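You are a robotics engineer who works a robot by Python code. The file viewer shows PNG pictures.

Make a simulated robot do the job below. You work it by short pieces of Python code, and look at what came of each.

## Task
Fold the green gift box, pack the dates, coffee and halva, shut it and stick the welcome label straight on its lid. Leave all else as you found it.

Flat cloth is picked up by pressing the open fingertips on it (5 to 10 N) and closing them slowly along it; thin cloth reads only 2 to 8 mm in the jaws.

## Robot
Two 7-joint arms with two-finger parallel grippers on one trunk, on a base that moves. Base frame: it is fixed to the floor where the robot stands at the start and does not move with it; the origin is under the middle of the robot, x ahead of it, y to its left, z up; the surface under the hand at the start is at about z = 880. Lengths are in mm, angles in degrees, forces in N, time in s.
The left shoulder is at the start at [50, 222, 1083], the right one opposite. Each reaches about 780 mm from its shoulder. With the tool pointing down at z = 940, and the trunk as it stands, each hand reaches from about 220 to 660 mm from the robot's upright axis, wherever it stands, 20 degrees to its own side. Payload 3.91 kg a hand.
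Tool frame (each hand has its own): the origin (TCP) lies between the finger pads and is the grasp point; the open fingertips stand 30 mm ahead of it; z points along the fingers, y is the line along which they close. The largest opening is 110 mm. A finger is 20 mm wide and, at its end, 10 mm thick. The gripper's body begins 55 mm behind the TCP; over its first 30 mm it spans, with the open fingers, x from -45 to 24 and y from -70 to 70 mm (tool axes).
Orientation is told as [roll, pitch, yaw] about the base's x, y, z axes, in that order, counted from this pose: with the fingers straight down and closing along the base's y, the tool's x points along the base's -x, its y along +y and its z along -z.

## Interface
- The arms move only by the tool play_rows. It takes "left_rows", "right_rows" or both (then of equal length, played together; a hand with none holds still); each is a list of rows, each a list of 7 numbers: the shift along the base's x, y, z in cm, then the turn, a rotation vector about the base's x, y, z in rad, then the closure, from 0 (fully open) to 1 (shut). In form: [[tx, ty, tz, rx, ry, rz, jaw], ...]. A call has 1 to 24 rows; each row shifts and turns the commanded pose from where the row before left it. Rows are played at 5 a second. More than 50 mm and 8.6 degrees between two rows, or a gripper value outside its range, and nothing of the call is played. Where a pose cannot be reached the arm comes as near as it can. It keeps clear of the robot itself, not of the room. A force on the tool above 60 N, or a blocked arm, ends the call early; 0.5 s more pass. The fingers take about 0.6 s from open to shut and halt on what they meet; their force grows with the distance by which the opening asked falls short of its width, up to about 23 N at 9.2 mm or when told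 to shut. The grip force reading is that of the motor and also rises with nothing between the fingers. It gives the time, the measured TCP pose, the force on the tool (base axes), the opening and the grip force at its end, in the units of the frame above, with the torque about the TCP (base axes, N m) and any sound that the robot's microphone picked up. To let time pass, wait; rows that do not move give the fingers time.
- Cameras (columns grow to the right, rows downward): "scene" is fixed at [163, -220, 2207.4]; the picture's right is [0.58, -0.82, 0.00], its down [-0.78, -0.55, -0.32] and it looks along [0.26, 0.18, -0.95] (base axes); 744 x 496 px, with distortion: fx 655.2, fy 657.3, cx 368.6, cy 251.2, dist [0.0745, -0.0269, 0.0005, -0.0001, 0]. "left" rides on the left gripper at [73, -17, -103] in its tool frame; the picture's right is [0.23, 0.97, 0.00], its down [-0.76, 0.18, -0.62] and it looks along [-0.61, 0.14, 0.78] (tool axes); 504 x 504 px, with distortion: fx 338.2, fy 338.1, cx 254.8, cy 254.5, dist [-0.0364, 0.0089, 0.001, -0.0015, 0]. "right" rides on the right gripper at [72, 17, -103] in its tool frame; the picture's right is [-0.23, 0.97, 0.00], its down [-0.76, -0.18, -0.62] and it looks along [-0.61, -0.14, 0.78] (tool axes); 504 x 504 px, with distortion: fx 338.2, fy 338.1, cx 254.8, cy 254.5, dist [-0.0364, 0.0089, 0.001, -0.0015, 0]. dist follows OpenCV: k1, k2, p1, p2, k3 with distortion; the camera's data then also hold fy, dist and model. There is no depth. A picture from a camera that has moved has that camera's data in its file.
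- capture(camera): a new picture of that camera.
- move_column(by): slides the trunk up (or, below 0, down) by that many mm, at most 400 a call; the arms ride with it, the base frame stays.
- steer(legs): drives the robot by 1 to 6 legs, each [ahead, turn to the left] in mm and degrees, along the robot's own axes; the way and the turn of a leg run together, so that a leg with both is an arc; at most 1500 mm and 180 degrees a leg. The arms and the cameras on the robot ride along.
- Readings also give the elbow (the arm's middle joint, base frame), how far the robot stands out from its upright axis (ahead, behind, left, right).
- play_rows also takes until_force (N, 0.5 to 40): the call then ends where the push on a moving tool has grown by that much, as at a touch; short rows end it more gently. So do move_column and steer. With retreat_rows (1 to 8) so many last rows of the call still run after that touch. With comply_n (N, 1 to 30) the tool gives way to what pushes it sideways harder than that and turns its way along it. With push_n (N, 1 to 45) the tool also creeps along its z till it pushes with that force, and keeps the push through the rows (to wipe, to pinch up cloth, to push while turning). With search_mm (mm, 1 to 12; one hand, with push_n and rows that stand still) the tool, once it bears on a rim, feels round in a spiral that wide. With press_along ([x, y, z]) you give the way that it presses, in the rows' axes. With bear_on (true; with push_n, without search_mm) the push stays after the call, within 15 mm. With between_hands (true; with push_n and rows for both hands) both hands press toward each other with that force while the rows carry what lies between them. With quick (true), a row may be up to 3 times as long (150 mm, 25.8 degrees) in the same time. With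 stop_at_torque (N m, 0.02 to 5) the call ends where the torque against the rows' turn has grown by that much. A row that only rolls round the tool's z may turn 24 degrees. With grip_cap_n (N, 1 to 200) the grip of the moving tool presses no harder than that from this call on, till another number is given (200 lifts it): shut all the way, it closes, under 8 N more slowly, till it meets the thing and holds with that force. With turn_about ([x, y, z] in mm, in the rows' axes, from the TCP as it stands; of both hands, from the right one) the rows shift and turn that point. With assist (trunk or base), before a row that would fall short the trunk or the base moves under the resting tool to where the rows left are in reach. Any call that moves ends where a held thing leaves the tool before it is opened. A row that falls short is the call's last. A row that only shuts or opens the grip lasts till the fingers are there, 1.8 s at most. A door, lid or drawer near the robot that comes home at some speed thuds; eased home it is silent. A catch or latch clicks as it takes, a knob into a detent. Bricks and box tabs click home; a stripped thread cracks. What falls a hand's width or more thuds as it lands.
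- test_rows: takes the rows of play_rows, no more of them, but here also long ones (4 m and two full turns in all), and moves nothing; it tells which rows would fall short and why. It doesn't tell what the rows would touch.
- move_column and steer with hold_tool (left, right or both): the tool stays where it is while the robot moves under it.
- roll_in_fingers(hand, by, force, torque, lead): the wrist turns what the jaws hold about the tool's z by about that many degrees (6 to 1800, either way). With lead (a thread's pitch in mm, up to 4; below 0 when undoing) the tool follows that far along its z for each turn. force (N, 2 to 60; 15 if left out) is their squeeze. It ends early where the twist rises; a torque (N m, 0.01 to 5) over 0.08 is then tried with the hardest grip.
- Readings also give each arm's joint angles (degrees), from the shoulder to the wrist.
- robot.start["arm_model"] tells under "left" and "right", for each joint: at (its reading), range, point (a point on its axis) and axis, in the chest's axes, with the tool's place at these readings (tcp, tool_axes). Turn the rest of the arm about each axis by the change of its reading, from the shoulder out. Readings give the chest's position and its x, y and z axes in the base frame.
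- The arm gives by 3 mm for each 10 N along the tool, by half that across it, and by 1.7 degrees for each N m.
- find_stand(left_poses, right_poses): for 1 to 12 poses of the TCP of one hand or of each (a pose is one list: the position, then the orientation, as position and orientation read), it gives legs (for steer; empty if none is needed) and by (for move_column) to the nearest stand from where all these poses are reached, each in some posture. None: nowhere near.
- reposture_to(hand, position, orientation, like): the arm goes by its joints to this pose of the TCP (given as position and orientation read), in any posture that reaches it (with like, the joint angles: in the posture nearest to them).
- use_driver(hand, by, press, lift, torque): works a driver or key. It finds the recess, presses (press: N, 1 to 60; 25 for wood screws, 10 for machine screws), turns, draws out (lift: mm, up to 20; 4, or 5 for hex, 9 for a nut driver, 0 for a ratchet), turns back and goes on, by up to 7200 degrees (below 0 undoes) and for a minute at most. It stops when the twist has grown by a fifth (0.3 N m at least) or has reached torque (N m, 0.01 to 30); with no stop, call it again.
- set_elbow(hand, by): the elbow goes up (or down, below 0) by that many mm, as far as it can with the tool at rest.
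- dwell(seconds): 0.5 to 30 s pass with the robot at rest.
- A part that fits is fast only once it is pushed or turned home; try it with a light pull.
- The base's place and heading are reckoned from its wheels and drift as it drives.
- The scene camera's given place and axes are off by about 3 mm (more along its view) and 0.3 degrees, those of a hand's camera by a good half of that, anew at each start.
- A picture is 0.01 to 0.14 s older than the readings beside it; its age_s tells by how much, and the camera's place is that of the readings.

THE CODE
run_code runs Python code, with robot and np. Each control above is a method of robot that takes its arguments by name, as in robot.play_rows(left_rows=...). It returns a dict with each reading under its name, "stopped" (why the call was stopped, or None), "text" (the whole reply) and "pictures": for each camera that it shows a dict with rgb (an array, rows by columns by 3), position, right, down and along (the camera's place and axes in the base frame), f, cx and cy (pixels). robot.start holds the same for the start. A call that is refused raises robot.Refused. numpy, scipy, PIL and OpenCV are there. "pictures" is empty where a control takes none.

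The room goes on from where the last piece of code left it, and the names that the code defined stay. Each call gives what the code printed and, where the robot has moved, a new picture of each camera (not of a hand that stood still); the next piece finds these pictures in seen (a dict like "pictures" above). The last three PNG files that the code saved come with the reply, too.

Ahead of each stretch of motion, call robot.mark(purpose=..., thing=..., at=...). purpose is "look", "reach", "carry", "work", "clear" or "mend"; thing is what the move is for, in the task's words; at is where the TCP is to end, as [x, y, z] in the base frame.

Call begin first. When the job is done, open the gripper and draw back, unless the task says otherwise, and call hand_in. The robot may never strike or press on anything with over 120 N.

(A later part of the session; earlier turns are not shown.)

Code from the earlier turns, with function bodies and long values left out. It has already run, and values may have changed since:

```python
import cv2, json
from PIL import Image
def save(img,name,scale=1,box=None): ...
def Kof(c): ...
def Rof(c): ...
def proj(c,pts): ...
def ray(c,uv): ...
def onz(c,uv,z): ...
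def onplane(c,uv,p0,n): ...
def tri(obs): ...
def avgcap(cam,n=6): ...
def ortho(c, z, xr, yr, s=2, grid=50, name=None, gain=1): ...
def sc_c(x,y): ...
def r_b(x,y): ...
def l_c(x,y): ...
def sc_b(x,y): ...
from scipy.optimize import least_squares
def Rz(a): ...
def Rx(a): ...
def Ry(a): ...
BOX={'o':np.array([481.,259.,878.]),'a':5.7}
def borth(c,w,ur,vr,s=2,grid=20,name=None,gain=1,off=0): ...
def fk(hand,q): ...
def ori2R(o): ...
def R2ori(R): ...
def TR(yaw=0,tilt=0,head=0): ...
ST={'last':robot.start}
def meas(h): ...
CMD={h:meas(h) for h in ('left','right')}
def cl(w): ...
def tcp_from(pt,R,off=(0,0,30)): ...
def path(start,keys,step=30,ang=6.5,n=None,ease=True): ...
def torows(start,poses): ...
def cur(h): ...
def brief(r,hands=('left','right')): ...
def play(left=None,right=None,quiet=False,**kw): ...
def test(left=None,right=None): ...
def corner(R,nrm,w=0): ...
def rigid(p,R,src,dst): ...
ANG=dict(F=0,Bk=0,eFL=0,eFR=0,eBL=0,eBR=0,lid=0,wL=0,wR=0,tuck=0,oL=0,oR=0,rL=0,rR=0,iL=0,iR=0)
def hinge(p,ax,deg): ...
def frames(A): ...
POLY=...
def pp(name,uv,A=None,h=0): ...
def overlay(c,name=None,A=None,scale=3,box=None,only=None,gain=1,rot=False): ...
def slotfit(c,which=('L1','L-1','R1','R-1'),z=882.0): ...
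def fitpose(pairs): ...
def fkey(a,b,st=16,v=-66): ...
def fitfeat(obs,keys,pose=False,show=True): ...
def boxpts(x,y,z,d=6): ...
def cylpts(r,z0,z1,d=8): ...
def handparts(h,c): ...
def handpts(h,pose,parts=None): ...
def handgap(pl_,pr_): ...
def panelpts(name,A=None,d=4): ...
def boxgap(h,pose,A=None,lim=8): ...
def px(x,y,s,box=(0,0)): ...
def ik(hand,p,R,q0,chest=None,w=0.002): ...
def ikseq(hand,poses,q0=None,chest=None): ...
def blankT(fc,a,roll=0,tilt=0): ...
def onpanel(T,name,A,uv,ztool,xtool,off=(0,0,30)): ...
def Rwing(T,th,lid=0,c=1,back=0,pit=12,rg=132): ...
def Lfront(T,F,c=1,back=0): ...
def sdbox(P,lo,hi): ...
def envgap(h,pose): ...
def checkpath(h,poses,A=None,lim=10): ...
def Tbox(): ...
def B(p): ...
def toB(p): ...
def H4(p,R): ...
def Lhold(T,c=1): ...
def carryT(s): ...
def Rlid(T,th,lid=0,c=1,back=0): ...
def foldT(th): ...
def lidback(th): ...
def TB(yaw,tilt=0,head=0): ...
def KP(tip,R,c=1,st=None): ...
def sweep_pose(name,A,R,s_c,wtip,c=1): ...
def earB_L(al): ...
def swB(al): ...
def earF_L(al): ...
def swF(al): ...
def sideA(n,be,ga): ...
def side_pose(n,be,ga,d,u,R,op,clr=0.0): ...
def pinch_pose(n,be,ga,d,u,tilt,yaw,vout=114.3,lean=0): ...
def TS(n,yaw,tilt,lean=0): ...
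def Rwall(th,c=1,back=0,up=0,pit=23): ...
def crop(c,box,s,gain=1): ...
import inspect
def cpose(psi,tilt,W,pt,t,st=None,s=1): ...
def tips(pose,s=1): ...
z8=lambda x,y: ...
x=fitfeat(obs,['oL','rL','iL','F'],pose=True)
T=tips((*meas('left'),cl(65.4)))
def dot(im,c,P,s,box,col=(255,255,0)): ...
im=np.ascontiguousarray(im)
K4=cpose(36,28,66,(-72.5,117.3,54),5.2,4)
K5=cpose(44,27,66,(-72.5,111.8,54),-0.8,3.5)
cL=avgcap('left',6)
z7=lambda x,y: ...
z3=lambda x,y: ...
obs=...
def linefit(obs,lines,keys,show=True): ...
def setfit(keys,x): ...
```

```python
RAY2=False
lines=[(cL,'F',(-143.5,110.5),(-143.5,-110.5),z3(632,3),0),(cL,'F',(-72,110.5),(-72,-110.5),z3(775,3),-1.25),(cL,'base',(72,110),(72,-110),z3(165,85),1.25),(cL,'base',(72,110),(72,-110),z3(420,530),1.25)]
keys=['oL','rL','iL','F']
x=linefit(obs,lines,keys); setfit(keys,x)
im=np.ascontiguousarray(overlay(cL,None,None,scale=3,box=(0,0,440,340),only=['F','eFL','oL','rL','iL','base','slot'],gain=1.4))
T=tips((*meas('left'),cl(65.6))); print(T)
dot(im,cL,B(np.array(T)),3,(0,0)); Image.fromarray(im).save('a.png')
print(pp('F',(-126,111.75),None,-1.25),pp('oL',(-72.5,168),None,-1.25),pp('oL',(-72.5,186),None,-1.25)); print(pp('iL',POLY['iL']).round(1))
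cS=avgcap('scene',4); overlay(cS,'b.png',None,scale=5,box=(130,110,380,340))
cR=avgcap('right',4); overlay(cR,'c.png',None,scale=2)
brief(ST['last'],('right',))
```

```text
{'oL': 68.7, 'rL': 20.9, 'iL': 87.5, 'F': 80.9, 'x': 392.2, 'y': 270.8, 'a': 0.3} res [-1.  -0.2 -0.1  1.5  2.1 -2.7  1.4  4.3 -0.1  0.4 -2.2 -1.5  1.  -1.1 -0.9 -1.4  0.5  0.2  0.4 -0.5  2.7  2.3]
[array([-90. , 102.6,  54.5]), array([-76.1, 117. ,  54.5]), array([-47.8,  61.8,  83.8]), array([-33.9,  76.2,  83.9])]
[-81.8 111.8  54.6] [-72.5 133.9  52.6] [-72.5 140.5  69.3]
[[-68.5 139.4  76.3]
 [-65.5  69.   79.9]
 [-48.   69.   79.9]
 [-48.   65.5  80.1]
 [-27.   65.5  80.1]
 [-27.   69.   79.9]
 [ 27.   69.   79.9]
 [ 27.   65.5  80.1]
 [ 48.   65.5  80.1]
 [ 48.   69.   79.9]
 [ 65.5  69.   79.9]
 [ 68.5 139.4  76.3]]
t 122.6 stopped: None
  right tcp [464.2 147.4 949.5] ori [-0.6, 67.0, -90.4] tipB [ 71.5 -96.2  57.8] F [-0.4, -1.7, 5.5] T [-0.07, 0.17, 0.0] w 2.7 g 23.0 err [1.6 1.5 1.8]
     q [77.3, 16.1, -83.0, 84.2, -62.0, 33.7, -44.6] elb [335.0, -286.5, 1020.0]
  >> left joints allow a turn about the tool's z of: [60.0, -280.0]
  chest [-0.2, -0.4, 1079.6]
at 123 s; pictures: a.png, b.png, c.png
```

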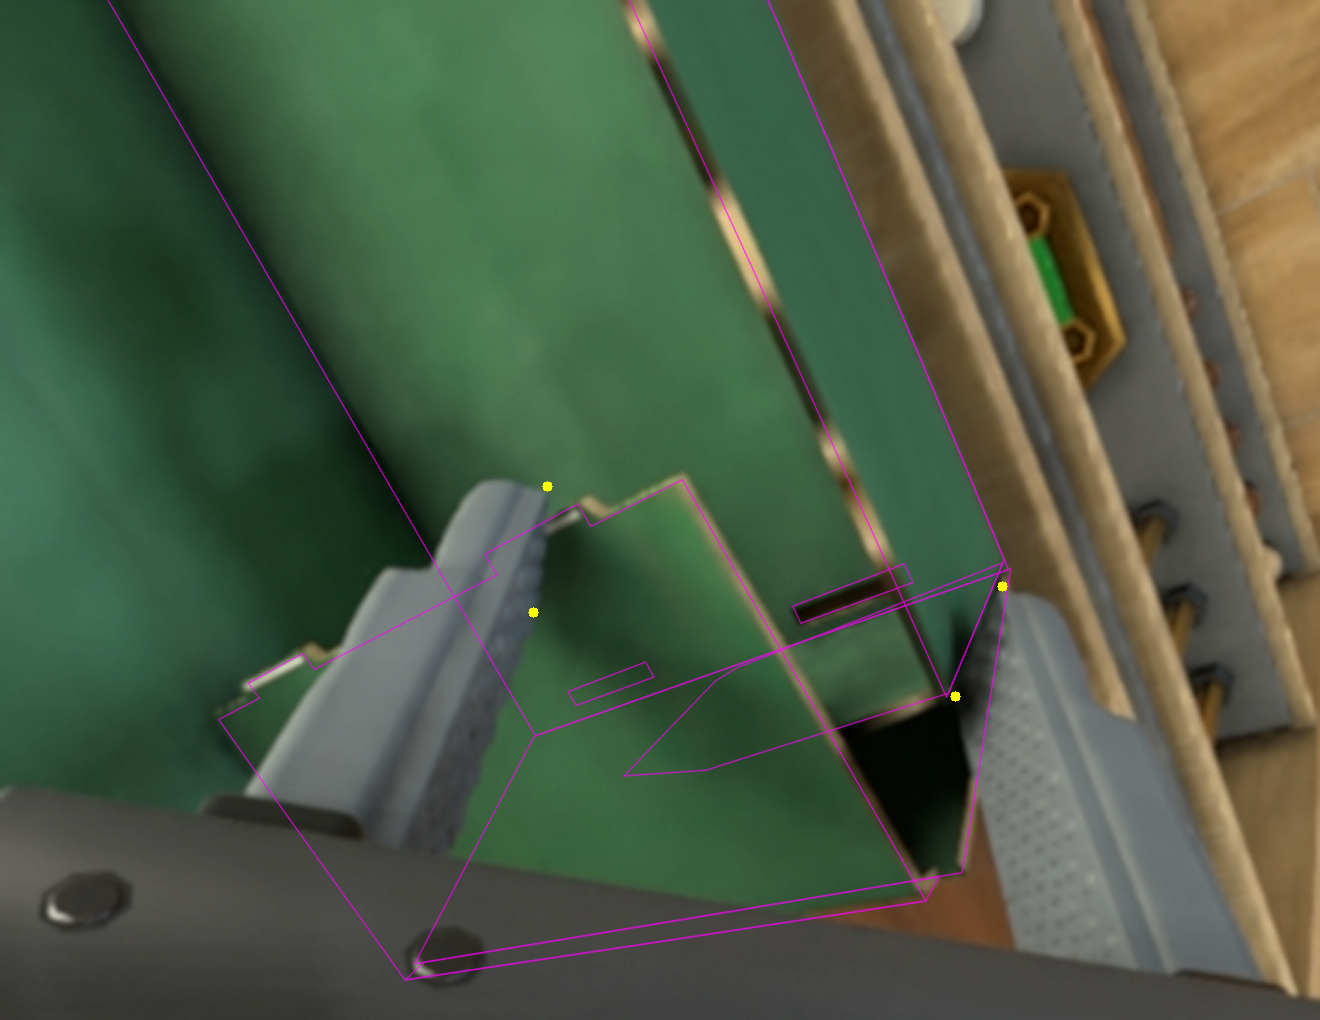

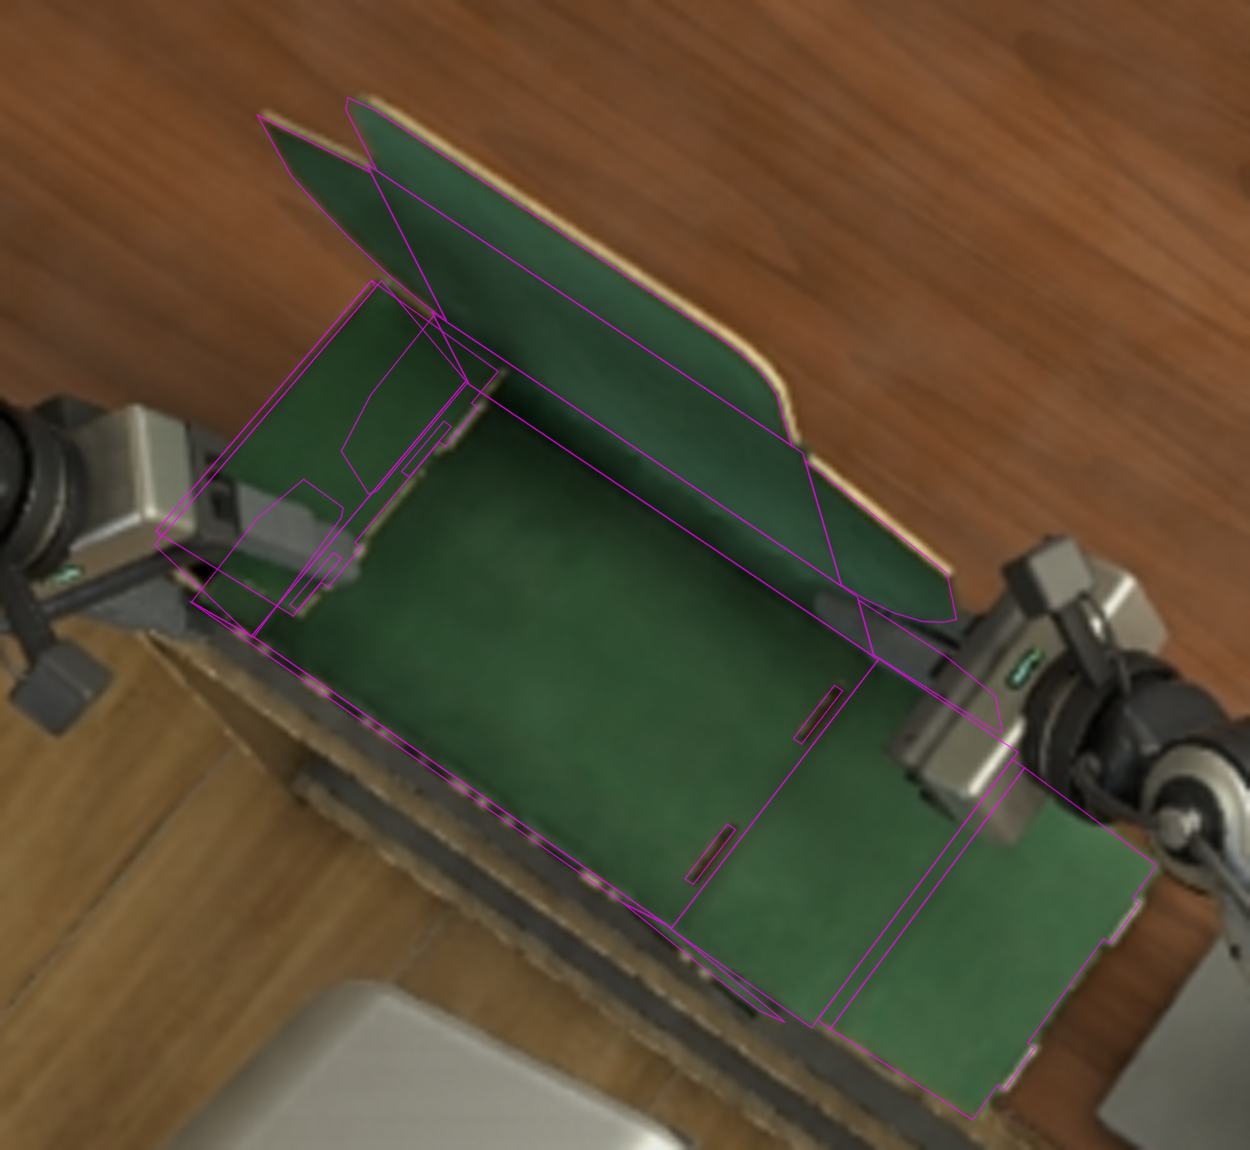

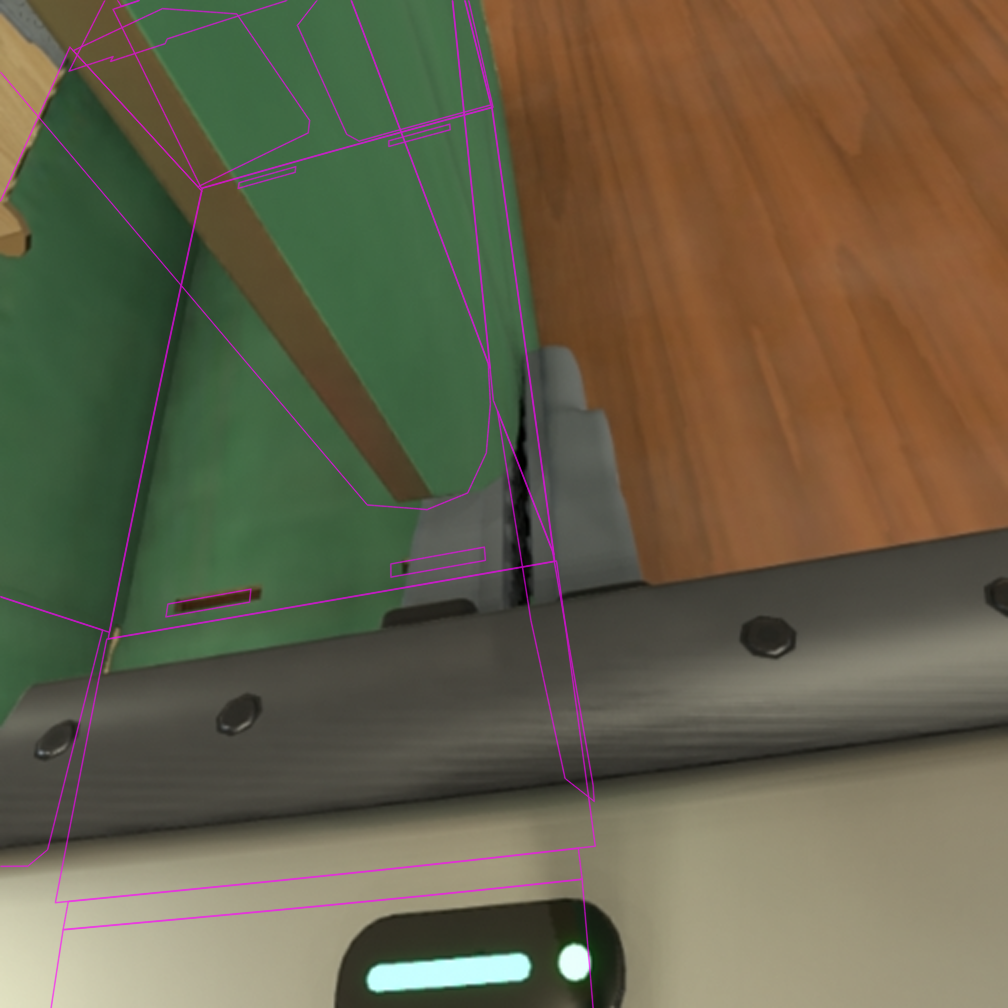

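```python
robot.mark(purpose='mend',thing='green gift box: back wall',at=[float(x) for x in CMD['right'][0]])
p,R,_=cur('right')
r=play(right=[(p+[0,0,0.7],R,cl(14)),(p+[0,0,1.5],R,cl(28)),(p+[0,0,1.5],R,cl(28))])
cR=avgcap('right',4); overlay(cR,'c.png',None,scale=2)
cS=avgcap('scene',4); overlay(cS,'b.png',None,scale=5,box=(130,110,380,340))
```

```text
t 124.0 stopped: None
  right tcp [465.7 144.6 949.8] ori [-0.4, 66.9, -90.3] tipB [ 73. -99.  58.] F [0.4, -0.5, 0.0] T [0.03, 0.02, 0.04] w 27.9 g 0.0 err [ 3.1 -1.3  0.6]
     q [77.2, 16.2, -82.8, 84.1, -61.9, 33.8, -44.9] elb [335.0, -286.8, 1016.1]
  >> right joints allow a turn about the tool's z of: [300.0, -130.0]
  chest [0.3, -0.3, 1079.6]
at 124 s; pictures: scene, right, c.png, b.png
```

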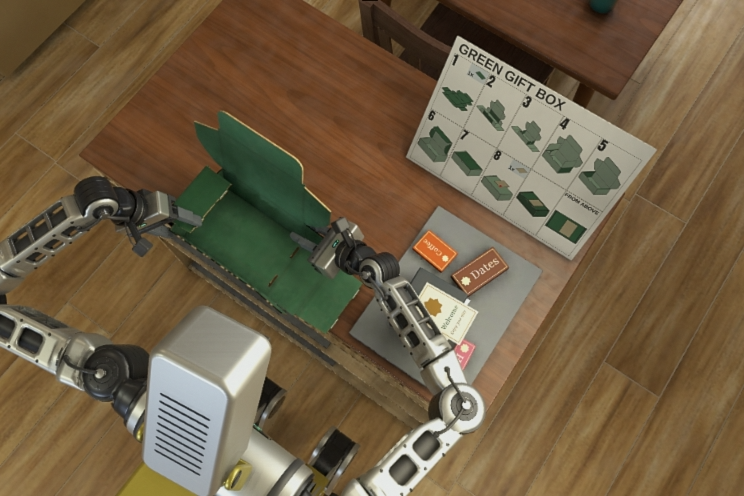

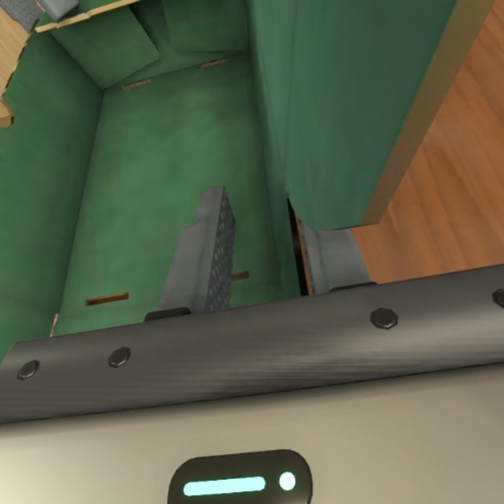

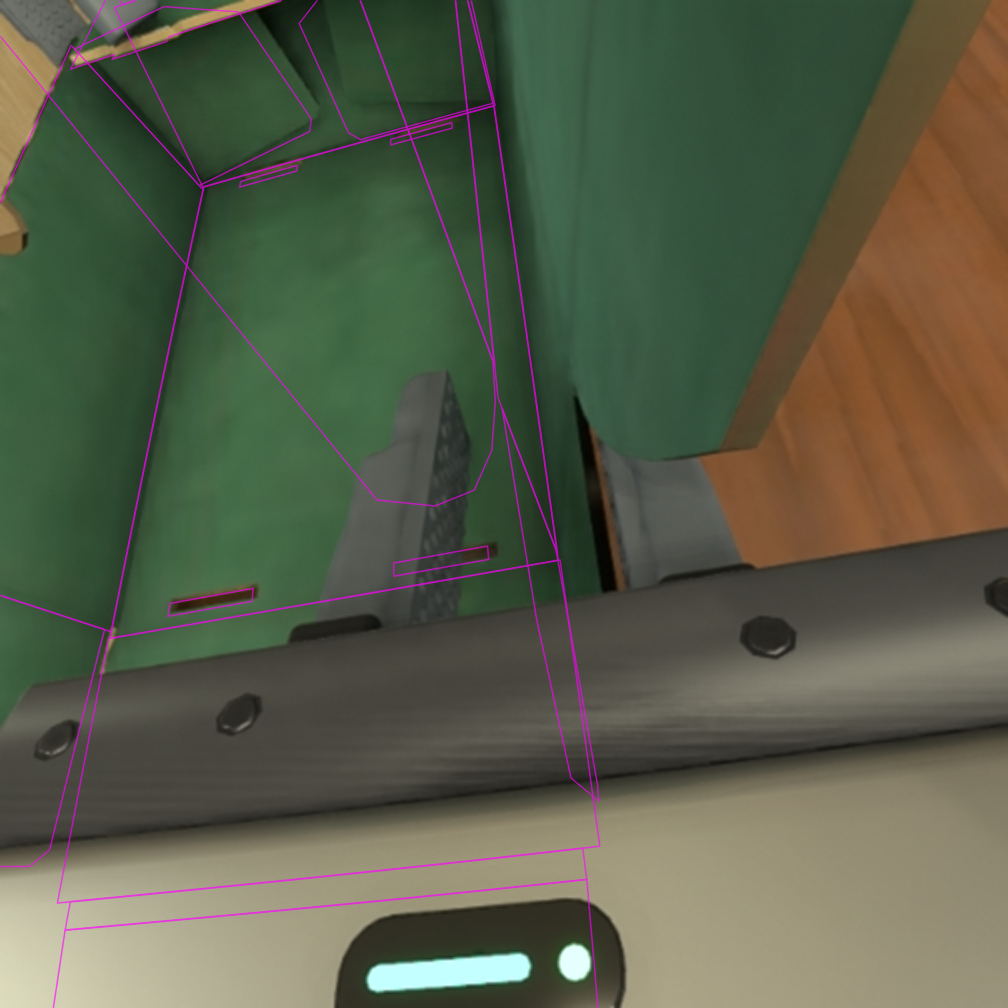

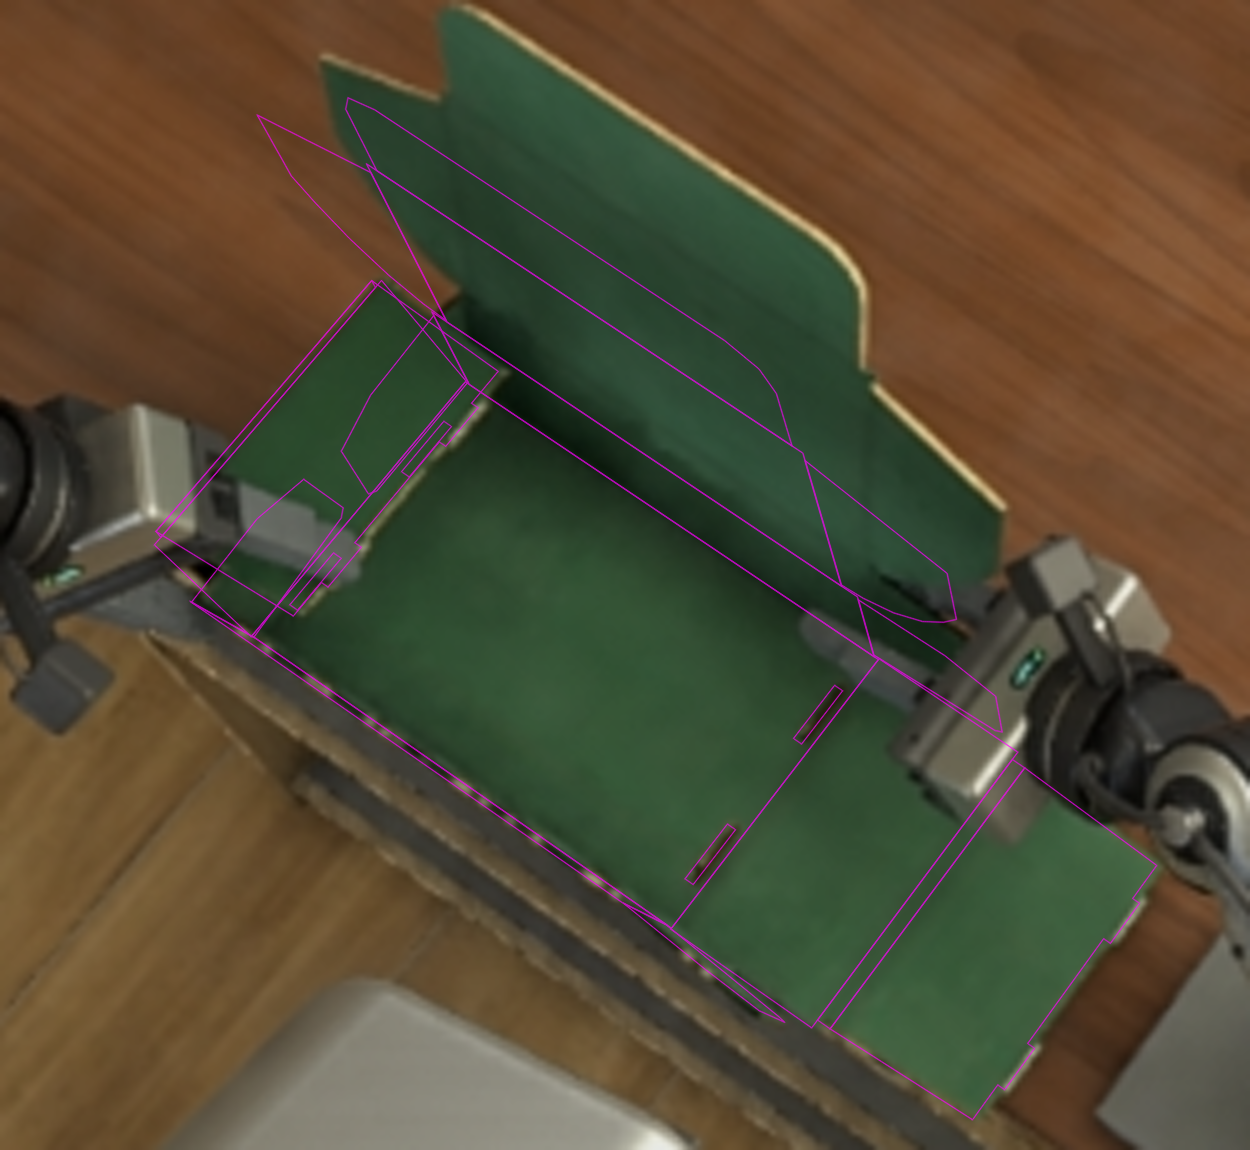

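```python
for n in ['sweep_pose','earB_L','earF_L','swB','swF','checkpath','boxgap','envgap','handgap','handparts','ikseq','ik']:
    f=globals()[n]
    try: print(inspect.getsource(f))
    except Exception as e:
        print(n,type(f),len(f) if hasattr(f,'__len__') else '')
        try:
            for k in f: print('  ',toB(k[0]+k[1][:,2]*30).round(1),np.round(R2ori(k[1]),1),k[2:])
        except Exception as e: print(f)
print([ (j['range']) for j in robot.start['arm_model']['right']['joints']] if 'joints' in robot.start['arm_model']['right'] else robot.start['arm_model']['right'])
```

```text
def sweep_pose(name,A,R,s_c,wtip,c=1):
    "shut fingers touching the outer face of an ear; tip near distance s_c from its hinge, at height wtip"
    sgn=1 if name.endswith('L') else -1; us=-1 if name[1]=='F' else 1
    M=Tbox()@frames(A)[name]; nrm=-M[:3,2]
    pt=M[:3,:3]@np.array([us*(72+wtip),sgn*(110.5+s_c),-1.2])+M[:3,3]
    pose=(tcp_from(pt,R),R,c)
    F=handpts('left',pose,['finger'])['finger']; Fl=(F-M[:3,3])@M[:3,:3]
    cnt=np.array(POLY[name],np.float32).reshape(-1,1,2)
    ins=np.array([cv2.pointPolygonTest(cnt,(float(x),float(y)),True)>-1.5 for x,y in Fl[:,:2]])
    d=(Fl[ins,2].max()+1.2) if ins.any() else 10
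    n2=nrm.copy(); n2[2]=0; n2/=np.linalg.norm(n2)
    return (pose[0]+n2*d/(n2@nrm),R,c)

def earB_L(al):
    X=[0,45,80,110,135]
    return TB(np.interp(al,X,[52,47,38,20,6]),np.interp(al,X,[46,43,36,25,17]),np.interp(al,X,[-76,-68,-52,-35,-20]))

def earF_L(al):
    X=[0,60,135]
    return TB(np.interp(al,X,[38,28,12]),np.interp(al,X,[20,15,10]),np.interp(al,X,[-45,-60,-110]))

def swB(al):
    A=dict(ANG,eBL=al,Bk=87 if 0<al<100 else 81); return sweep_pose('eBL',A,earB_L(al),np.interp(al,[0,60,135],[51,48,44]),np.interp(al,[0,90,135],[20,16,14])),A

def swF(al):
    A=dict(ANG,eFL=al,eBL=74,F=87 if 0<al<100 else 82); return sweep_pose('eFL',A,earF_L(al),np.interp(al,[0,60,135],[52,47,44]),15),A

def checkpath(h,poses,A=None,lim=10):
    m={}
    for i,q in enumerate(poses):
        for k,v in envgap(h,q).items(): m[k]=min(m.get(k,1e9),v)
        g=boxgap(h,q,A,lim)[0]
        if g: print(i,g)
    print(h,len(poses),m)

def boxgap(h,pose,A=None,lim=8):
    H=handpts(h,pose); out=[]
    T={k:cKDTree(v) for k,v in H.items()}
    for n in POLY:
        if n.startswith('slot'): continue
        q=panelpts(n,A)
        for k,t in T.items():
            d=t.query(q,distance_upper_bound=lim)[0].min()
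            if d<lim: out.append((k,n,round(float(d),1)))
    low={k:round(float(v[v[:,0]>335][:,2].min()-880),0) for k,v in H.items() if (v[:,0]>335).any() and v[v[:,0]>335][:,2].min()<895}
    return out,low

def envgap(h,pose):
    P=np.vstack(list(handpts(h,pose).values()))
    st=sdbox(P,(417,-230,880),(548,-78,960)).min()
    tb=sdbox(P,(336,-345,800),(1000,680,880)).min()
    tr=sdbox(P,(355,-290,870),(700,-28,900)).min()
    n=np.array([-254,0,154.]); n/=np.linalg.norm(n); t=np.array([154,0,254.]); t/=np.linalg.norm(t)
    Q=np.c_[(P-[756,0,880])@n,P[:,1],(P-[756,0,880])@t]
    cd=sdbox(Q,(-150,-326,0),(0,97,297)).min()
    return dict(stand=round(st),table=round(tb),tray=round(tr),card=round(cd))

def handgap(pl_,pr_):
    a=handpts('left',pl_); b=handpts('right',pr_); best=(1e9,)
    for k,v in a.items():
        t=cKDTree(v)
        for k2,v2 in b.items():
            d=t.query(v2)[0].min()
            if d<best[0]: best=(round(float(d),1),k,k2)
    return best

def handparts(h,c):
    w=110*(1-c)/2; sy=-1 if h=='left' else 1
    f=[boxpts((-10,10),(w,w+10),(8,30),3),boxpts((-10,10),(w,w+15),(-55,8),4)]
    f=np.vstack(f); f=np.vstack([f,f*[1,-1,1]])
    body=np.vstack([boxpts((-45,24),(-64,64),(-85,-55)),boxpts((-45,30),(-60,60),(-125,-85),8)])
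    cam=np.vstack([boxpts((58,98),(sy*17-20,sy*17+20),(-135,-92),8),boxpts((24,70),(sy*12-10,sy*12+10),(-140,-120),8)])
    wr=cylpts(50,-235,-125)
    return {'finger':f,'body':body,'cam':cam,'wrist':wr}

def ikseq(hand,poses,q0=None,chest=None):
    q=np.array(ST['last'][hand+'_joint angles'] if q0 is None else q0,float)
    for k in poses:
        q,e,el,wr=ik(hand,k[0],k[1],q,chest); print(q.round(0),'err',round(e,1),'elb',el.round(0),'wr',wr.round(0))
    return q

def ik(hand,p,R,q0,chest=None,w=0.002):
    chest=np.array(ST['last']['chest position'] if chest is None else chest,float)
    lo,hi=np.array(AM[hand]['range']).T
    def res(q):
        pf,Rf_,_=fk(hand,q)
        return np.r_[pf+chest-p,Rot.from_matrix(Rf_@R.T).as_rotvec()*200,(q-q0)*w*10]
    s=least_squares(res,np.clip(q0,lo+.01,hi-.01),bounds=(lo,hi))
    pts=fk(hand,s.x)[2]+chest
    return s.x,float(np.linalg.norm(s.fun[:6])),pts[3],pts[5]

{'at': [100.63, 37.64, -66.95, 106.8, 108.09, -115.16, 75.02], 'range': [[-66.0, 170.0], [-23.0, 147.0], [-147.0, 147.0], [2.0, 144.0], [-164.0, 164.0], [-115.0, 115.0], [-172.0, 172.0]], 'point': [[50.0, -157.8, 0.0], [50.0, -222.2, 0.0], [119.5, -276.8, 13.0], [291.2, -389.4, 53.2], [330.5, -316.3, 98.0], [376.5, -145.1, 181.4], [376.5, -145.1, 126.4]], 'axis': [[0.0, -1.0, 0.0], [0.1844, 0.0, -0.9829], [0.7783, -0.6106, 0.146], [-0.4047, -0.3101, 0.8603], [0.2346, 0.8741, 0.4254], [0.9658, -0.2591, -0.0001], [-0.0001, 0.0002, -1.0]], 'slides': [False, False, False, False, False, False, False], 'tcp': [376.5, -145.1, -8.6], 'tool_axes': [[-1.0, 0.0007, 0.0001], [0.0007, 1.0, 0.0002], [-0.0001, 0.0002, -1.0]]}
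at 124 s; pictures: none, as the robot has not moved
```

```python
ANG.update(Bk=78,F=80,oL=52,rL=5,iL=60,eFL=78,eBL=76)
p,R,c=cur('left')
LA=[(p+[-4,3,24],R,c,16),KP((-50,72,104),TB(56,22,-55),cl(68)),KP((-10,33,80),TB(82,16,-85),cl(70)),KP((0,24,9),TB(90,14,-90),cl(70))]
pL=path(cur('left'),LA)
checkpath('left',pL[3:]); 
def earB_R(al):
    X=[0,45,80,110,135]
    return TB(-np.interp(al,X,[60,52,40,22,8]),np.interp(al,X,[50,45,37,27,21]),np.interp(al,X,[80,72,58,45,38]))
def earF_R(al):
    X=[0,60,135]
    return TB(-np.interp(al,X,[38,32,24]),np.interp(al,X,[22,18,14]),np.interp(al,X,[45,62,100]))
def swBR(al):
    A=dict(ANG,eBR=al,Bk=np.interp(al,[0,20,90,135],[71,77,77,70])); return sweep_pose('eBR',A,earB_R(al),np.interp(al,[0,60,135],[51,48,44]),np.interp(al,[0,90,135],[20,16,14])),A
def swFR(al):
    A=dict(ANG,eFR=al,eBR=74,Bk=70,F=np.interp(al,[0,20,90,135],[80,86,86,80])); return sweep_pose('eFR',A,earF_R(al),np.interp(al,[0,60,135],[52,47,44]),15),A
for f in (swBR,swFR):
    for al in (-8,20,45,70,95,120,138):
        k,A=f(al); print(al,toB(k[0]+k[1][:,2]*30).round(0),boxgap('right',k,A,8)[0],envgap('right',k),handgap(LA[-1],k))
ikseq('right',[swBR(a)[0] for a in (-8,20,45,70,95,120,138)]+[swFR(a)[0] for a in (-8,20,45,70,95,120,138)])
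test(left=pL)
```

```text
8 [('finger', 'base', 6.0)]
left 9 {'stand': 316, 'table': 7, 'tray': 289, 'card': 370}
-8 [ 118. -156.   17.] [('finger', 'eBR', 2.3)] {'stand': 28, 'table': 6, 'tray': 18, 'card': 194} (145.4, 'cam', 'cam')
20 [  76. -164.   23.] [('finger', 'eBR', 2.1)] {'stand': 27, 'table': 13, 'tray': 20, 'card': 243} (139.8, 'cam', 'cam')
45 [  52. -155.   26.] [('finger', 'eBR', 2.8)] {'stand': 42, 'table': 17, 'tray': 32, 'card': 275} (121.6, 'cam', 'cam')
70 [  37. -141.   28.] [('finger', 'eBR', 2.5)] {'stand': 73, 'table': 20, 'tray': 55, 'card': 306} (98.4, 'cam', 'body')
95 [  30. -121.   28.] [('finger', 'eBR', 2.7)] {'stand': 112, 'table': 22, 'tray': 87, 'card': 327} (58.3, 'cam', 'body')
120 [ 33. -99.  28.] [('finger', 'eBR', 2.2)] {'stand': 151, 'table': 22, 'tray': 126, 'card': 330} (23.9, 'cam', 'body')
138 [ 39. -88.  25.] [('finger', 'eBR', 2.5)] {'stand': 173, 'table': 20, 'tray': 147, 'card': 326} (9.6, 'cam', 'body')
-8 [ -99. -159.   15.] [('finger', 'eFR', 2.0)] {'stand': 172, 'table': 34, 'tray': 107, 'card': 431} (128.9, 'cam', 'body')
20 [ -71. -163.   17.] [('finger', 'eFR', 2.3)] {'stand': 142, 'table': 18, 'tray': 83, 'card': 401} (113.1, 'cam', 'body')
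45 [ -49. -155.   19.] [('finger', 'eFR', 2.7)] {'stand': 126, 'table': 15, 'tray': 77, 'card': 376} (92.2, 'cam', 'body')
70 [ -34. -140.   19.] [('finger', 'eFR', 2.2)] {'stand': 124, 'table': 16, 'tray': 85, 'card': 359} (70.7, 'cam', 'body')
95 [ -27. -123.   20.] [('finger', 'eFR', 2.1)] {'stand': 132, 'table': 17, 'tray': 99, 'card': 350} (50.0, 'cam', 'body')
120 [ -28. -102.   22.] [('finger', 'eFR', 2.1)] {'stand': 151, 'table': 18, 'tray': 119, 'card': 352} (28.7, 'cam', 'body')
138 [-35. -88.  22.] [('finger', 'eFR', 2.0)] {'stand': 168, 'table': 18, 'tray': 133, 'card': 362} (16.0, 'cam', 'body')
[ 84.  19. -90.  82. -75.  41. -66.] err 0.0 elb [ 337. -300. 1052.] wr [ 483.  -51. 1039.]
[ 89.  23. -94.  97. -88.  38. -52.] err 0.0 elb [ 332. -321. 1072.] wr [ 432.  -51. 1051.]
[ 92.  21. -96. 103. -99.  40. -42.] err 0.0 elb [ 335. -312. 1089.] wr [ 398.  -32. 1062.]
[  98.   15.  -98.  105. -107.   48.  -38.] err 0.0 elb [ 341. -278. 1117.] wr [ 365.    7. 1078.]
[ 103.    5. -100.   99. -103.   56.  -48.] err 0.0 elb [ 342. -226. 1144.] wr [ 350.   58. 1094.]
[104.  -5. -99.  86. -95.  65. -68.] err 0.0 elb [ 336. -175. 1149.] wr [ 359.  110. 1108.]
[104. -10. -99.  78. -91.  69. -82.] err 0.0 elb [ 332. -150. 1145.] wr [ 369.  134. 1111.]
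[ 104.    2.  -95.  119. -102.   73.  -21.] err 0.0 elb [ 340. -212. 1149.] wr [ 236.   52. 1099.]
[102.   5. -95. 115. -98.  71. -32.] err 0.0 elb [ 342. -231. 1142.] wr [ 273.   47. 1103.]
[101.   5. -94. 108. -94.  71. -42.] err 0.0 elb [ 344. -230. 1134.] wr [ 306.   55. 1107.]
[ 99.   3. -93. 100. -90.  71. -51.] err 0.0 elb [ 345. -218. 1125.] wr [ 333.   70. 1109.]
[ 97.  -0. -91.  92. -86.  73. -60.] err 0.0 elb [ 345. -201. 1117.] wr [ 356.   88. 1112.]
[ 96.  -5. -90.  84. -83.  75. -66.] err 0.0 elb [ 343. -175. 1112.] wr [ 367.  113. 1115.]
[ 96.  -9. -90.  79. -81.  77. -68.] err 0.0 elb [ 340. -157. 1110.] wr [ 367.  131. 1115.]
every row is in reach
at 124 s; pictures: scene
```

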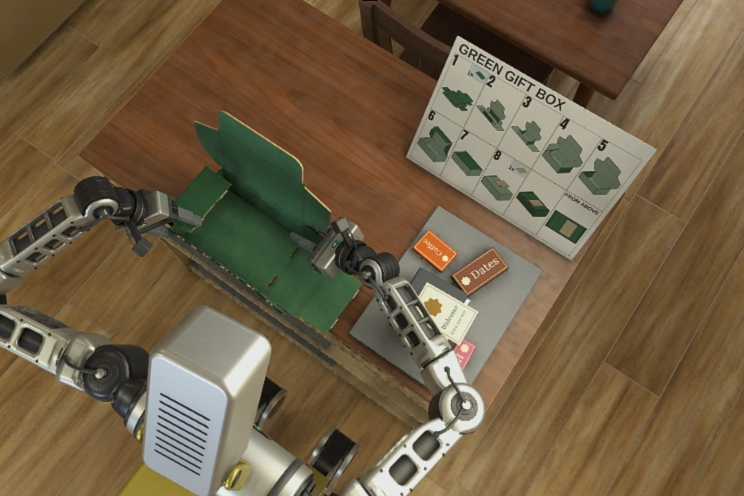

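```python
LA=[(p+[-4,3,24],R,c,16),KP((-50,72,104),TB(56,22,-55),cl(68)),KP((-10,46,80),TB(82,18,-85),cl(70)),KP((0,40,8),TB(90,17,-90),cl(70))]
robot.mark(purpose='reach',thing='green gift box: base',at=[float(x) for x in LA[-1][0]])
r=play(left=path(cur('left'),LA))
cL=avgcap('left',4); overlay(cL,'a.png',None,scale=2)
cS=avgcap('scene',4); overlay(cS,'b.png',None,scale=5,box=(130,110,380,340))
```

```text
t 127.0 stopped: None
  left tcp [390.7 320.5 915.2] ori [-0.2, 17.1, 90.1] tipB [-1.1 40.8  6.5] F [0.2, -0.4, 0.1] T [-0.03, 0.03, 0.02] w 69.2 g 0.1 err [-1.2  0.9 -1.5]
     q [89.8, 77.5, -86.3, 108.8, -74.4, 84.3, -59.0] elb [135.2, 506.8, 1078.3]
  >> left joints allow a turn about the tool's z of: [110.0, -230.0]
  chest [0.3, -0.3, 1079.6]
at 127 s; pictures: scene, left, a.png, b.png
```

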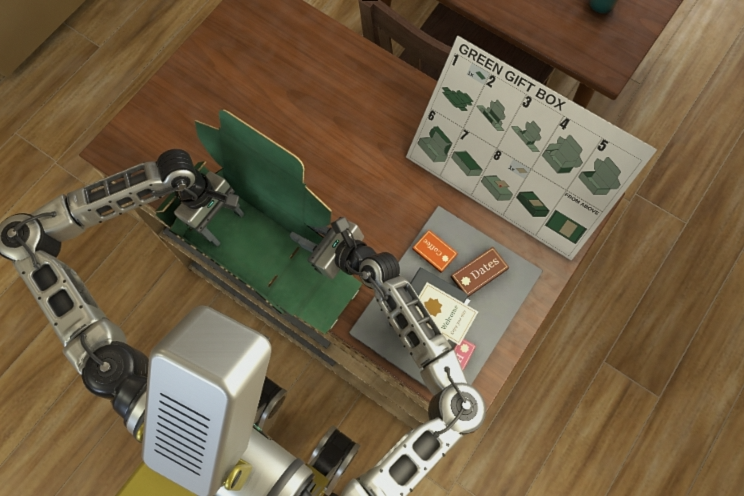

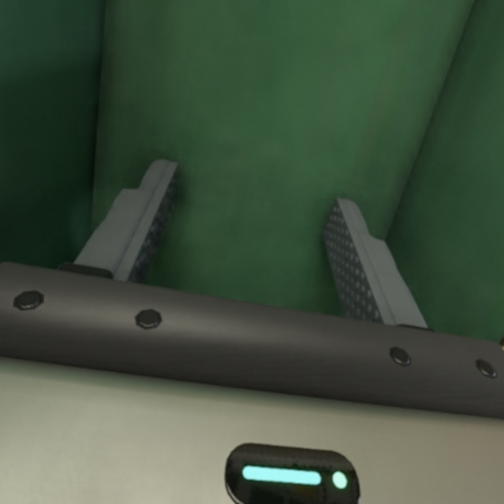

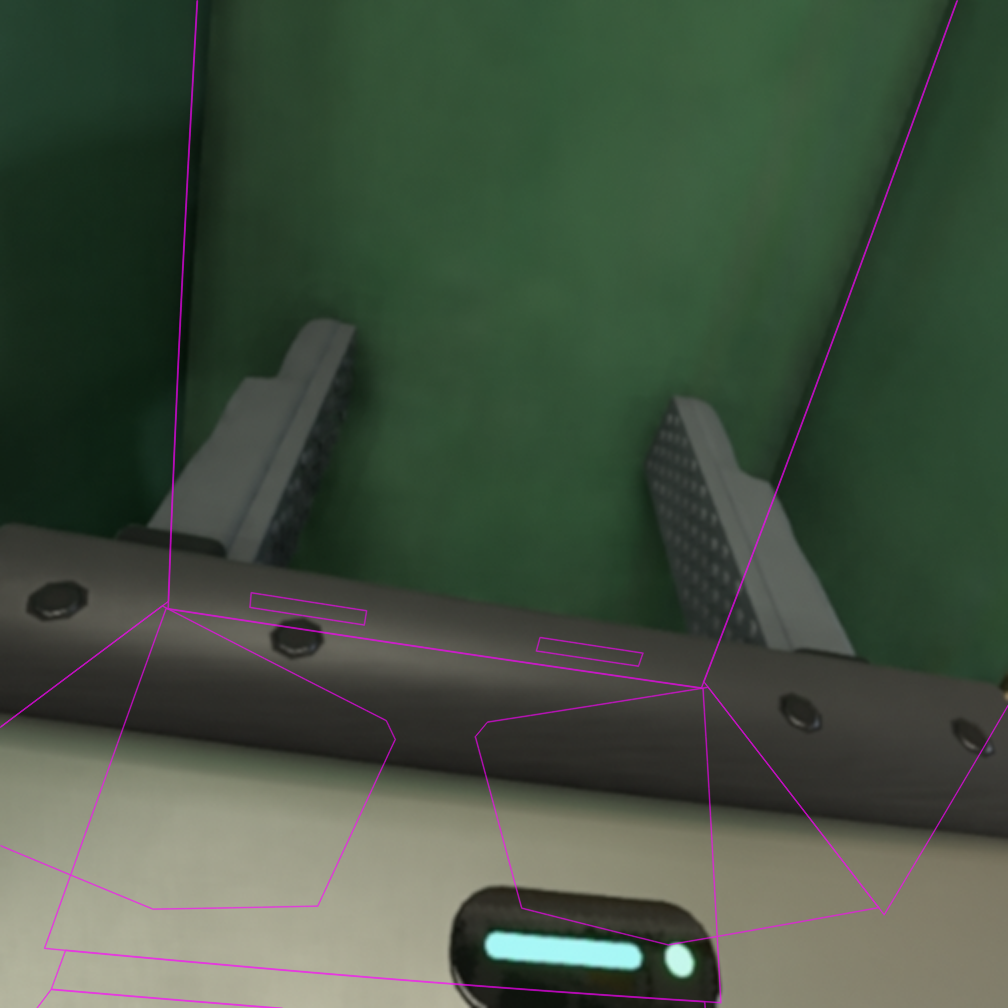

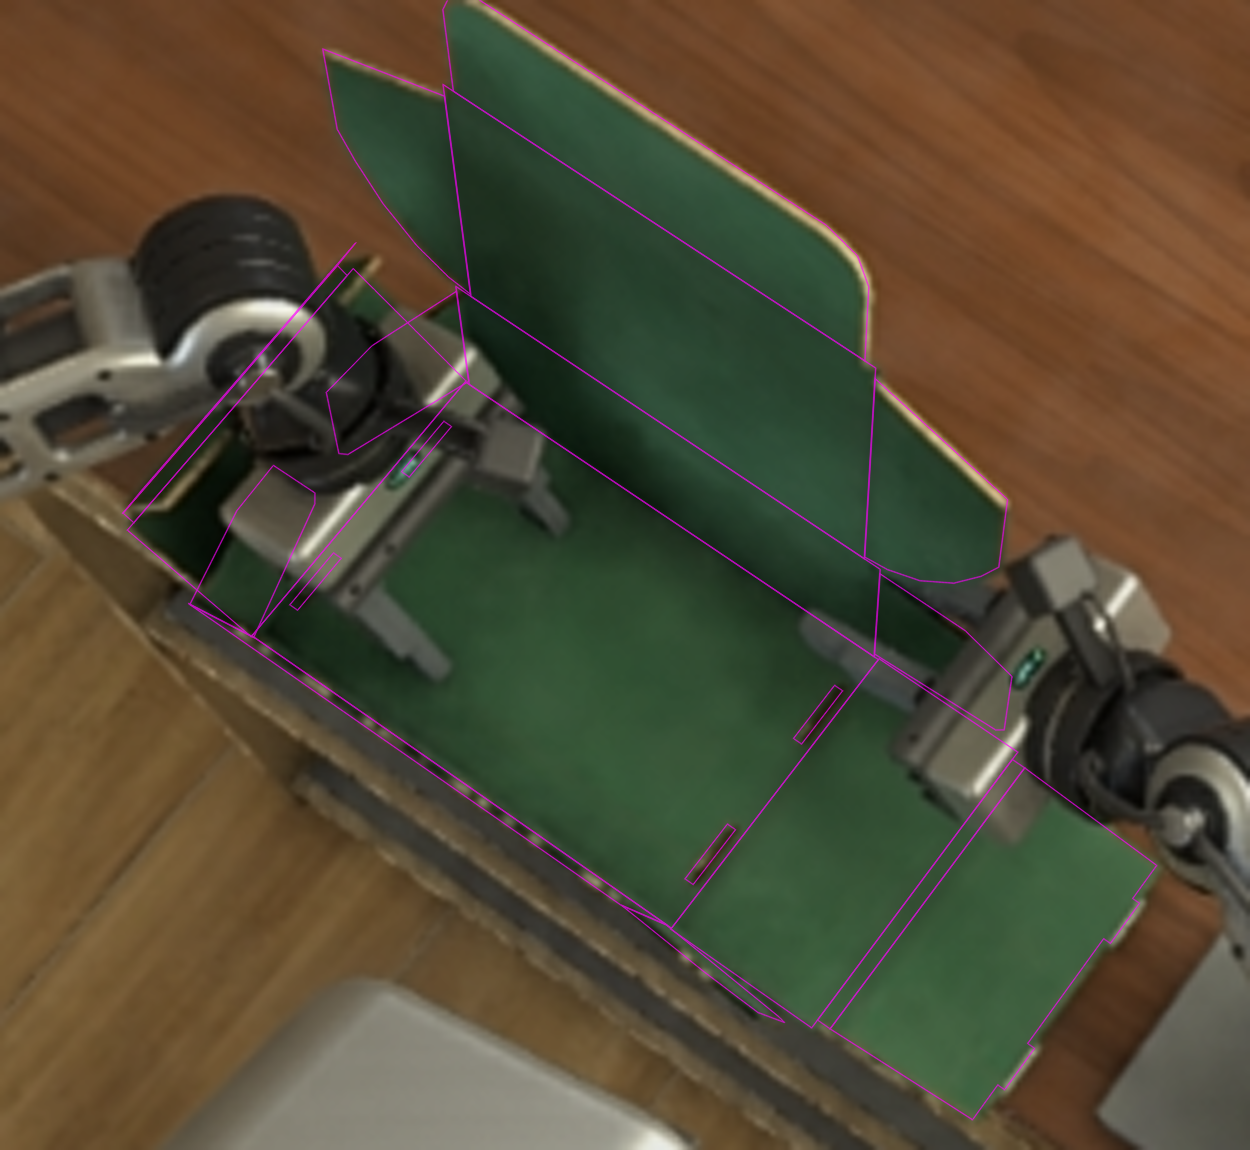

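```python
robot.mark(purpose='work',thing='green gift box: hold the base',at=[float(x) for x in CMD['left'][0]])
r=play(left=[cur('left')]*3,push_n=14,press_along=[0,0,-1],bear_on=True)
CMD['right']=meas('right')
p,R,c=cur('right')
keysB=[(p-R[:,2]*40+[2,0,0],R,cl(30)),(p-R[:,2]*80+[12,0,-4],R,cl(30)),KP((108,-178,62),TB(-72,58,85),cl(8))]+[swBR(a)[0]+(22,) for a in (-8,20,45,70,95,120,138)]
pR=path(cur('right'),keysB)
A0=dict(ANG,Bk=72)
checkpath('right',pR[:9],A0,lim=6); print(len(pR))
robot.mark(purpose='work',thing='green gift box: back right ear',at=[float(x) for x in keysB[-1][0]])
rt=robot.test_rows(right_rows=torows(CMD['right'],pR[:24])); print(rt['text'])
```

```text
t 127.7 stopped: None
  left tcp [390.4 320.4 914.6] ori [-0.2, 17.1, 90.0] tipB [-1.5 40.7  5.9] F [-0.7, 0.6, 16.2] T [0.08, 0.34, -0.03] w 69.2 g 0.0 err [0. 0. 0.]
     q [89.3, 77.5, -86.3, 108.5, -74.5, 84.0, -59.3] elb [133.8, 510.0, 1078.4]
  >> left joints allow a turn about the tool's z of: [110.0, -230.0]
  chest [-0.6, -0.9, 1080.0]
0 [('finger', 'Bk', 1.0), ('finger', 'eBR', 0.6), ('finger', 'wR', 0.4)]
1 [('finger', 'eBR', 1.7), ('finger', 'wR', 3.3)]
7 [('finger', 'eBR', 5.5)]
right 9 {'stand': 12, 'table': 9, 'tray': 18, 'card': 194}
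23
every row is in reach
at 128 s; pictures: scene
```

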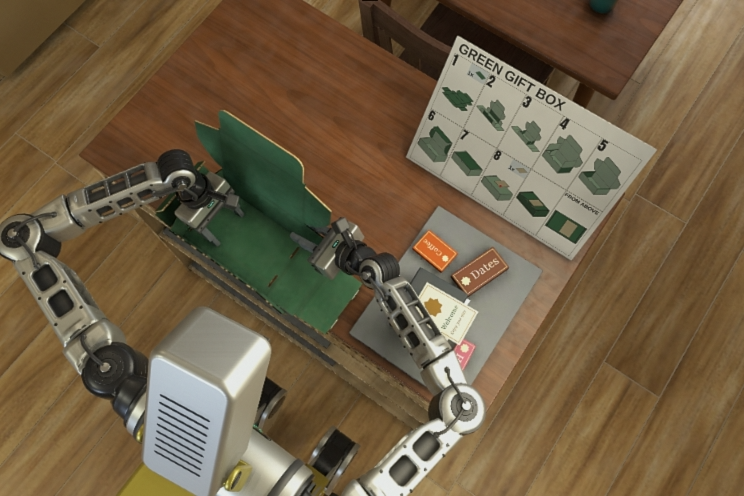

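```python
g=[envgap('right',k)['stand'] for k in [cur('right')]+pR[:12]]; print(g)
if min(g)>=10:
    r=play(right=pR+[pR[-1]])
    brief(r,('left',))
    cR=avgcap('right',3); overlay(cR,'c.png',dict(ANG,Bk=70,eBR=138),scale=2)
    cS=avgcap('scene',4); overlay(cS,'b.png',dict(ANG,Bk=70,eBR=138),scale=5,box=(130,100,380,340))
```

```text
[27, 28, 27, 24, 27, 23, 18, 12, 19, 25, 29, 28, 30]
t 132.7 stopped: None
  right tcp [421.7 176.3 933.2] ori [15.7, -14.3, -9.6] tipB [ 37.5 -87.9  25.2] F [-0.6, -0.8, 0.8] T [0.0, 0.01, 0.01] w 0.1 g 18.0 err [-1.2 -0.3 -0.2]
     q [104.7, -10.4, -99.7, 78.2, -89.7, 67.4, -81.8] elb [331.2, -146.7, 1148.3]
  >> right joints allow a turn about the tool's z of: [250.0, -90.0]
  chest [-0.5, -0.9, 1079.3]
t 132.7 stopped: None
  left tcp [390.4 320.4 914.6] ori [-0.2, 17.1, 90.0] tipB [-1.5 40.7  5.9] F [0.2, 0.7, 14.3] T [0.04, 0.32, 0.01] w 69.2 g 0.0 err [0. 0. 0.]
     q [89.4, 77.4, -86.2, 108.5, -74.5, 84.2, -59.2] elb [135.3, 507.0, 1078.7]
  >> right joints allow a turn about the tool's z of: [250.0, -90.0]
  chest [-0.5, -0.9, 1079.3]
at 133 s; pictures: scene, right, c.png, b.png
```

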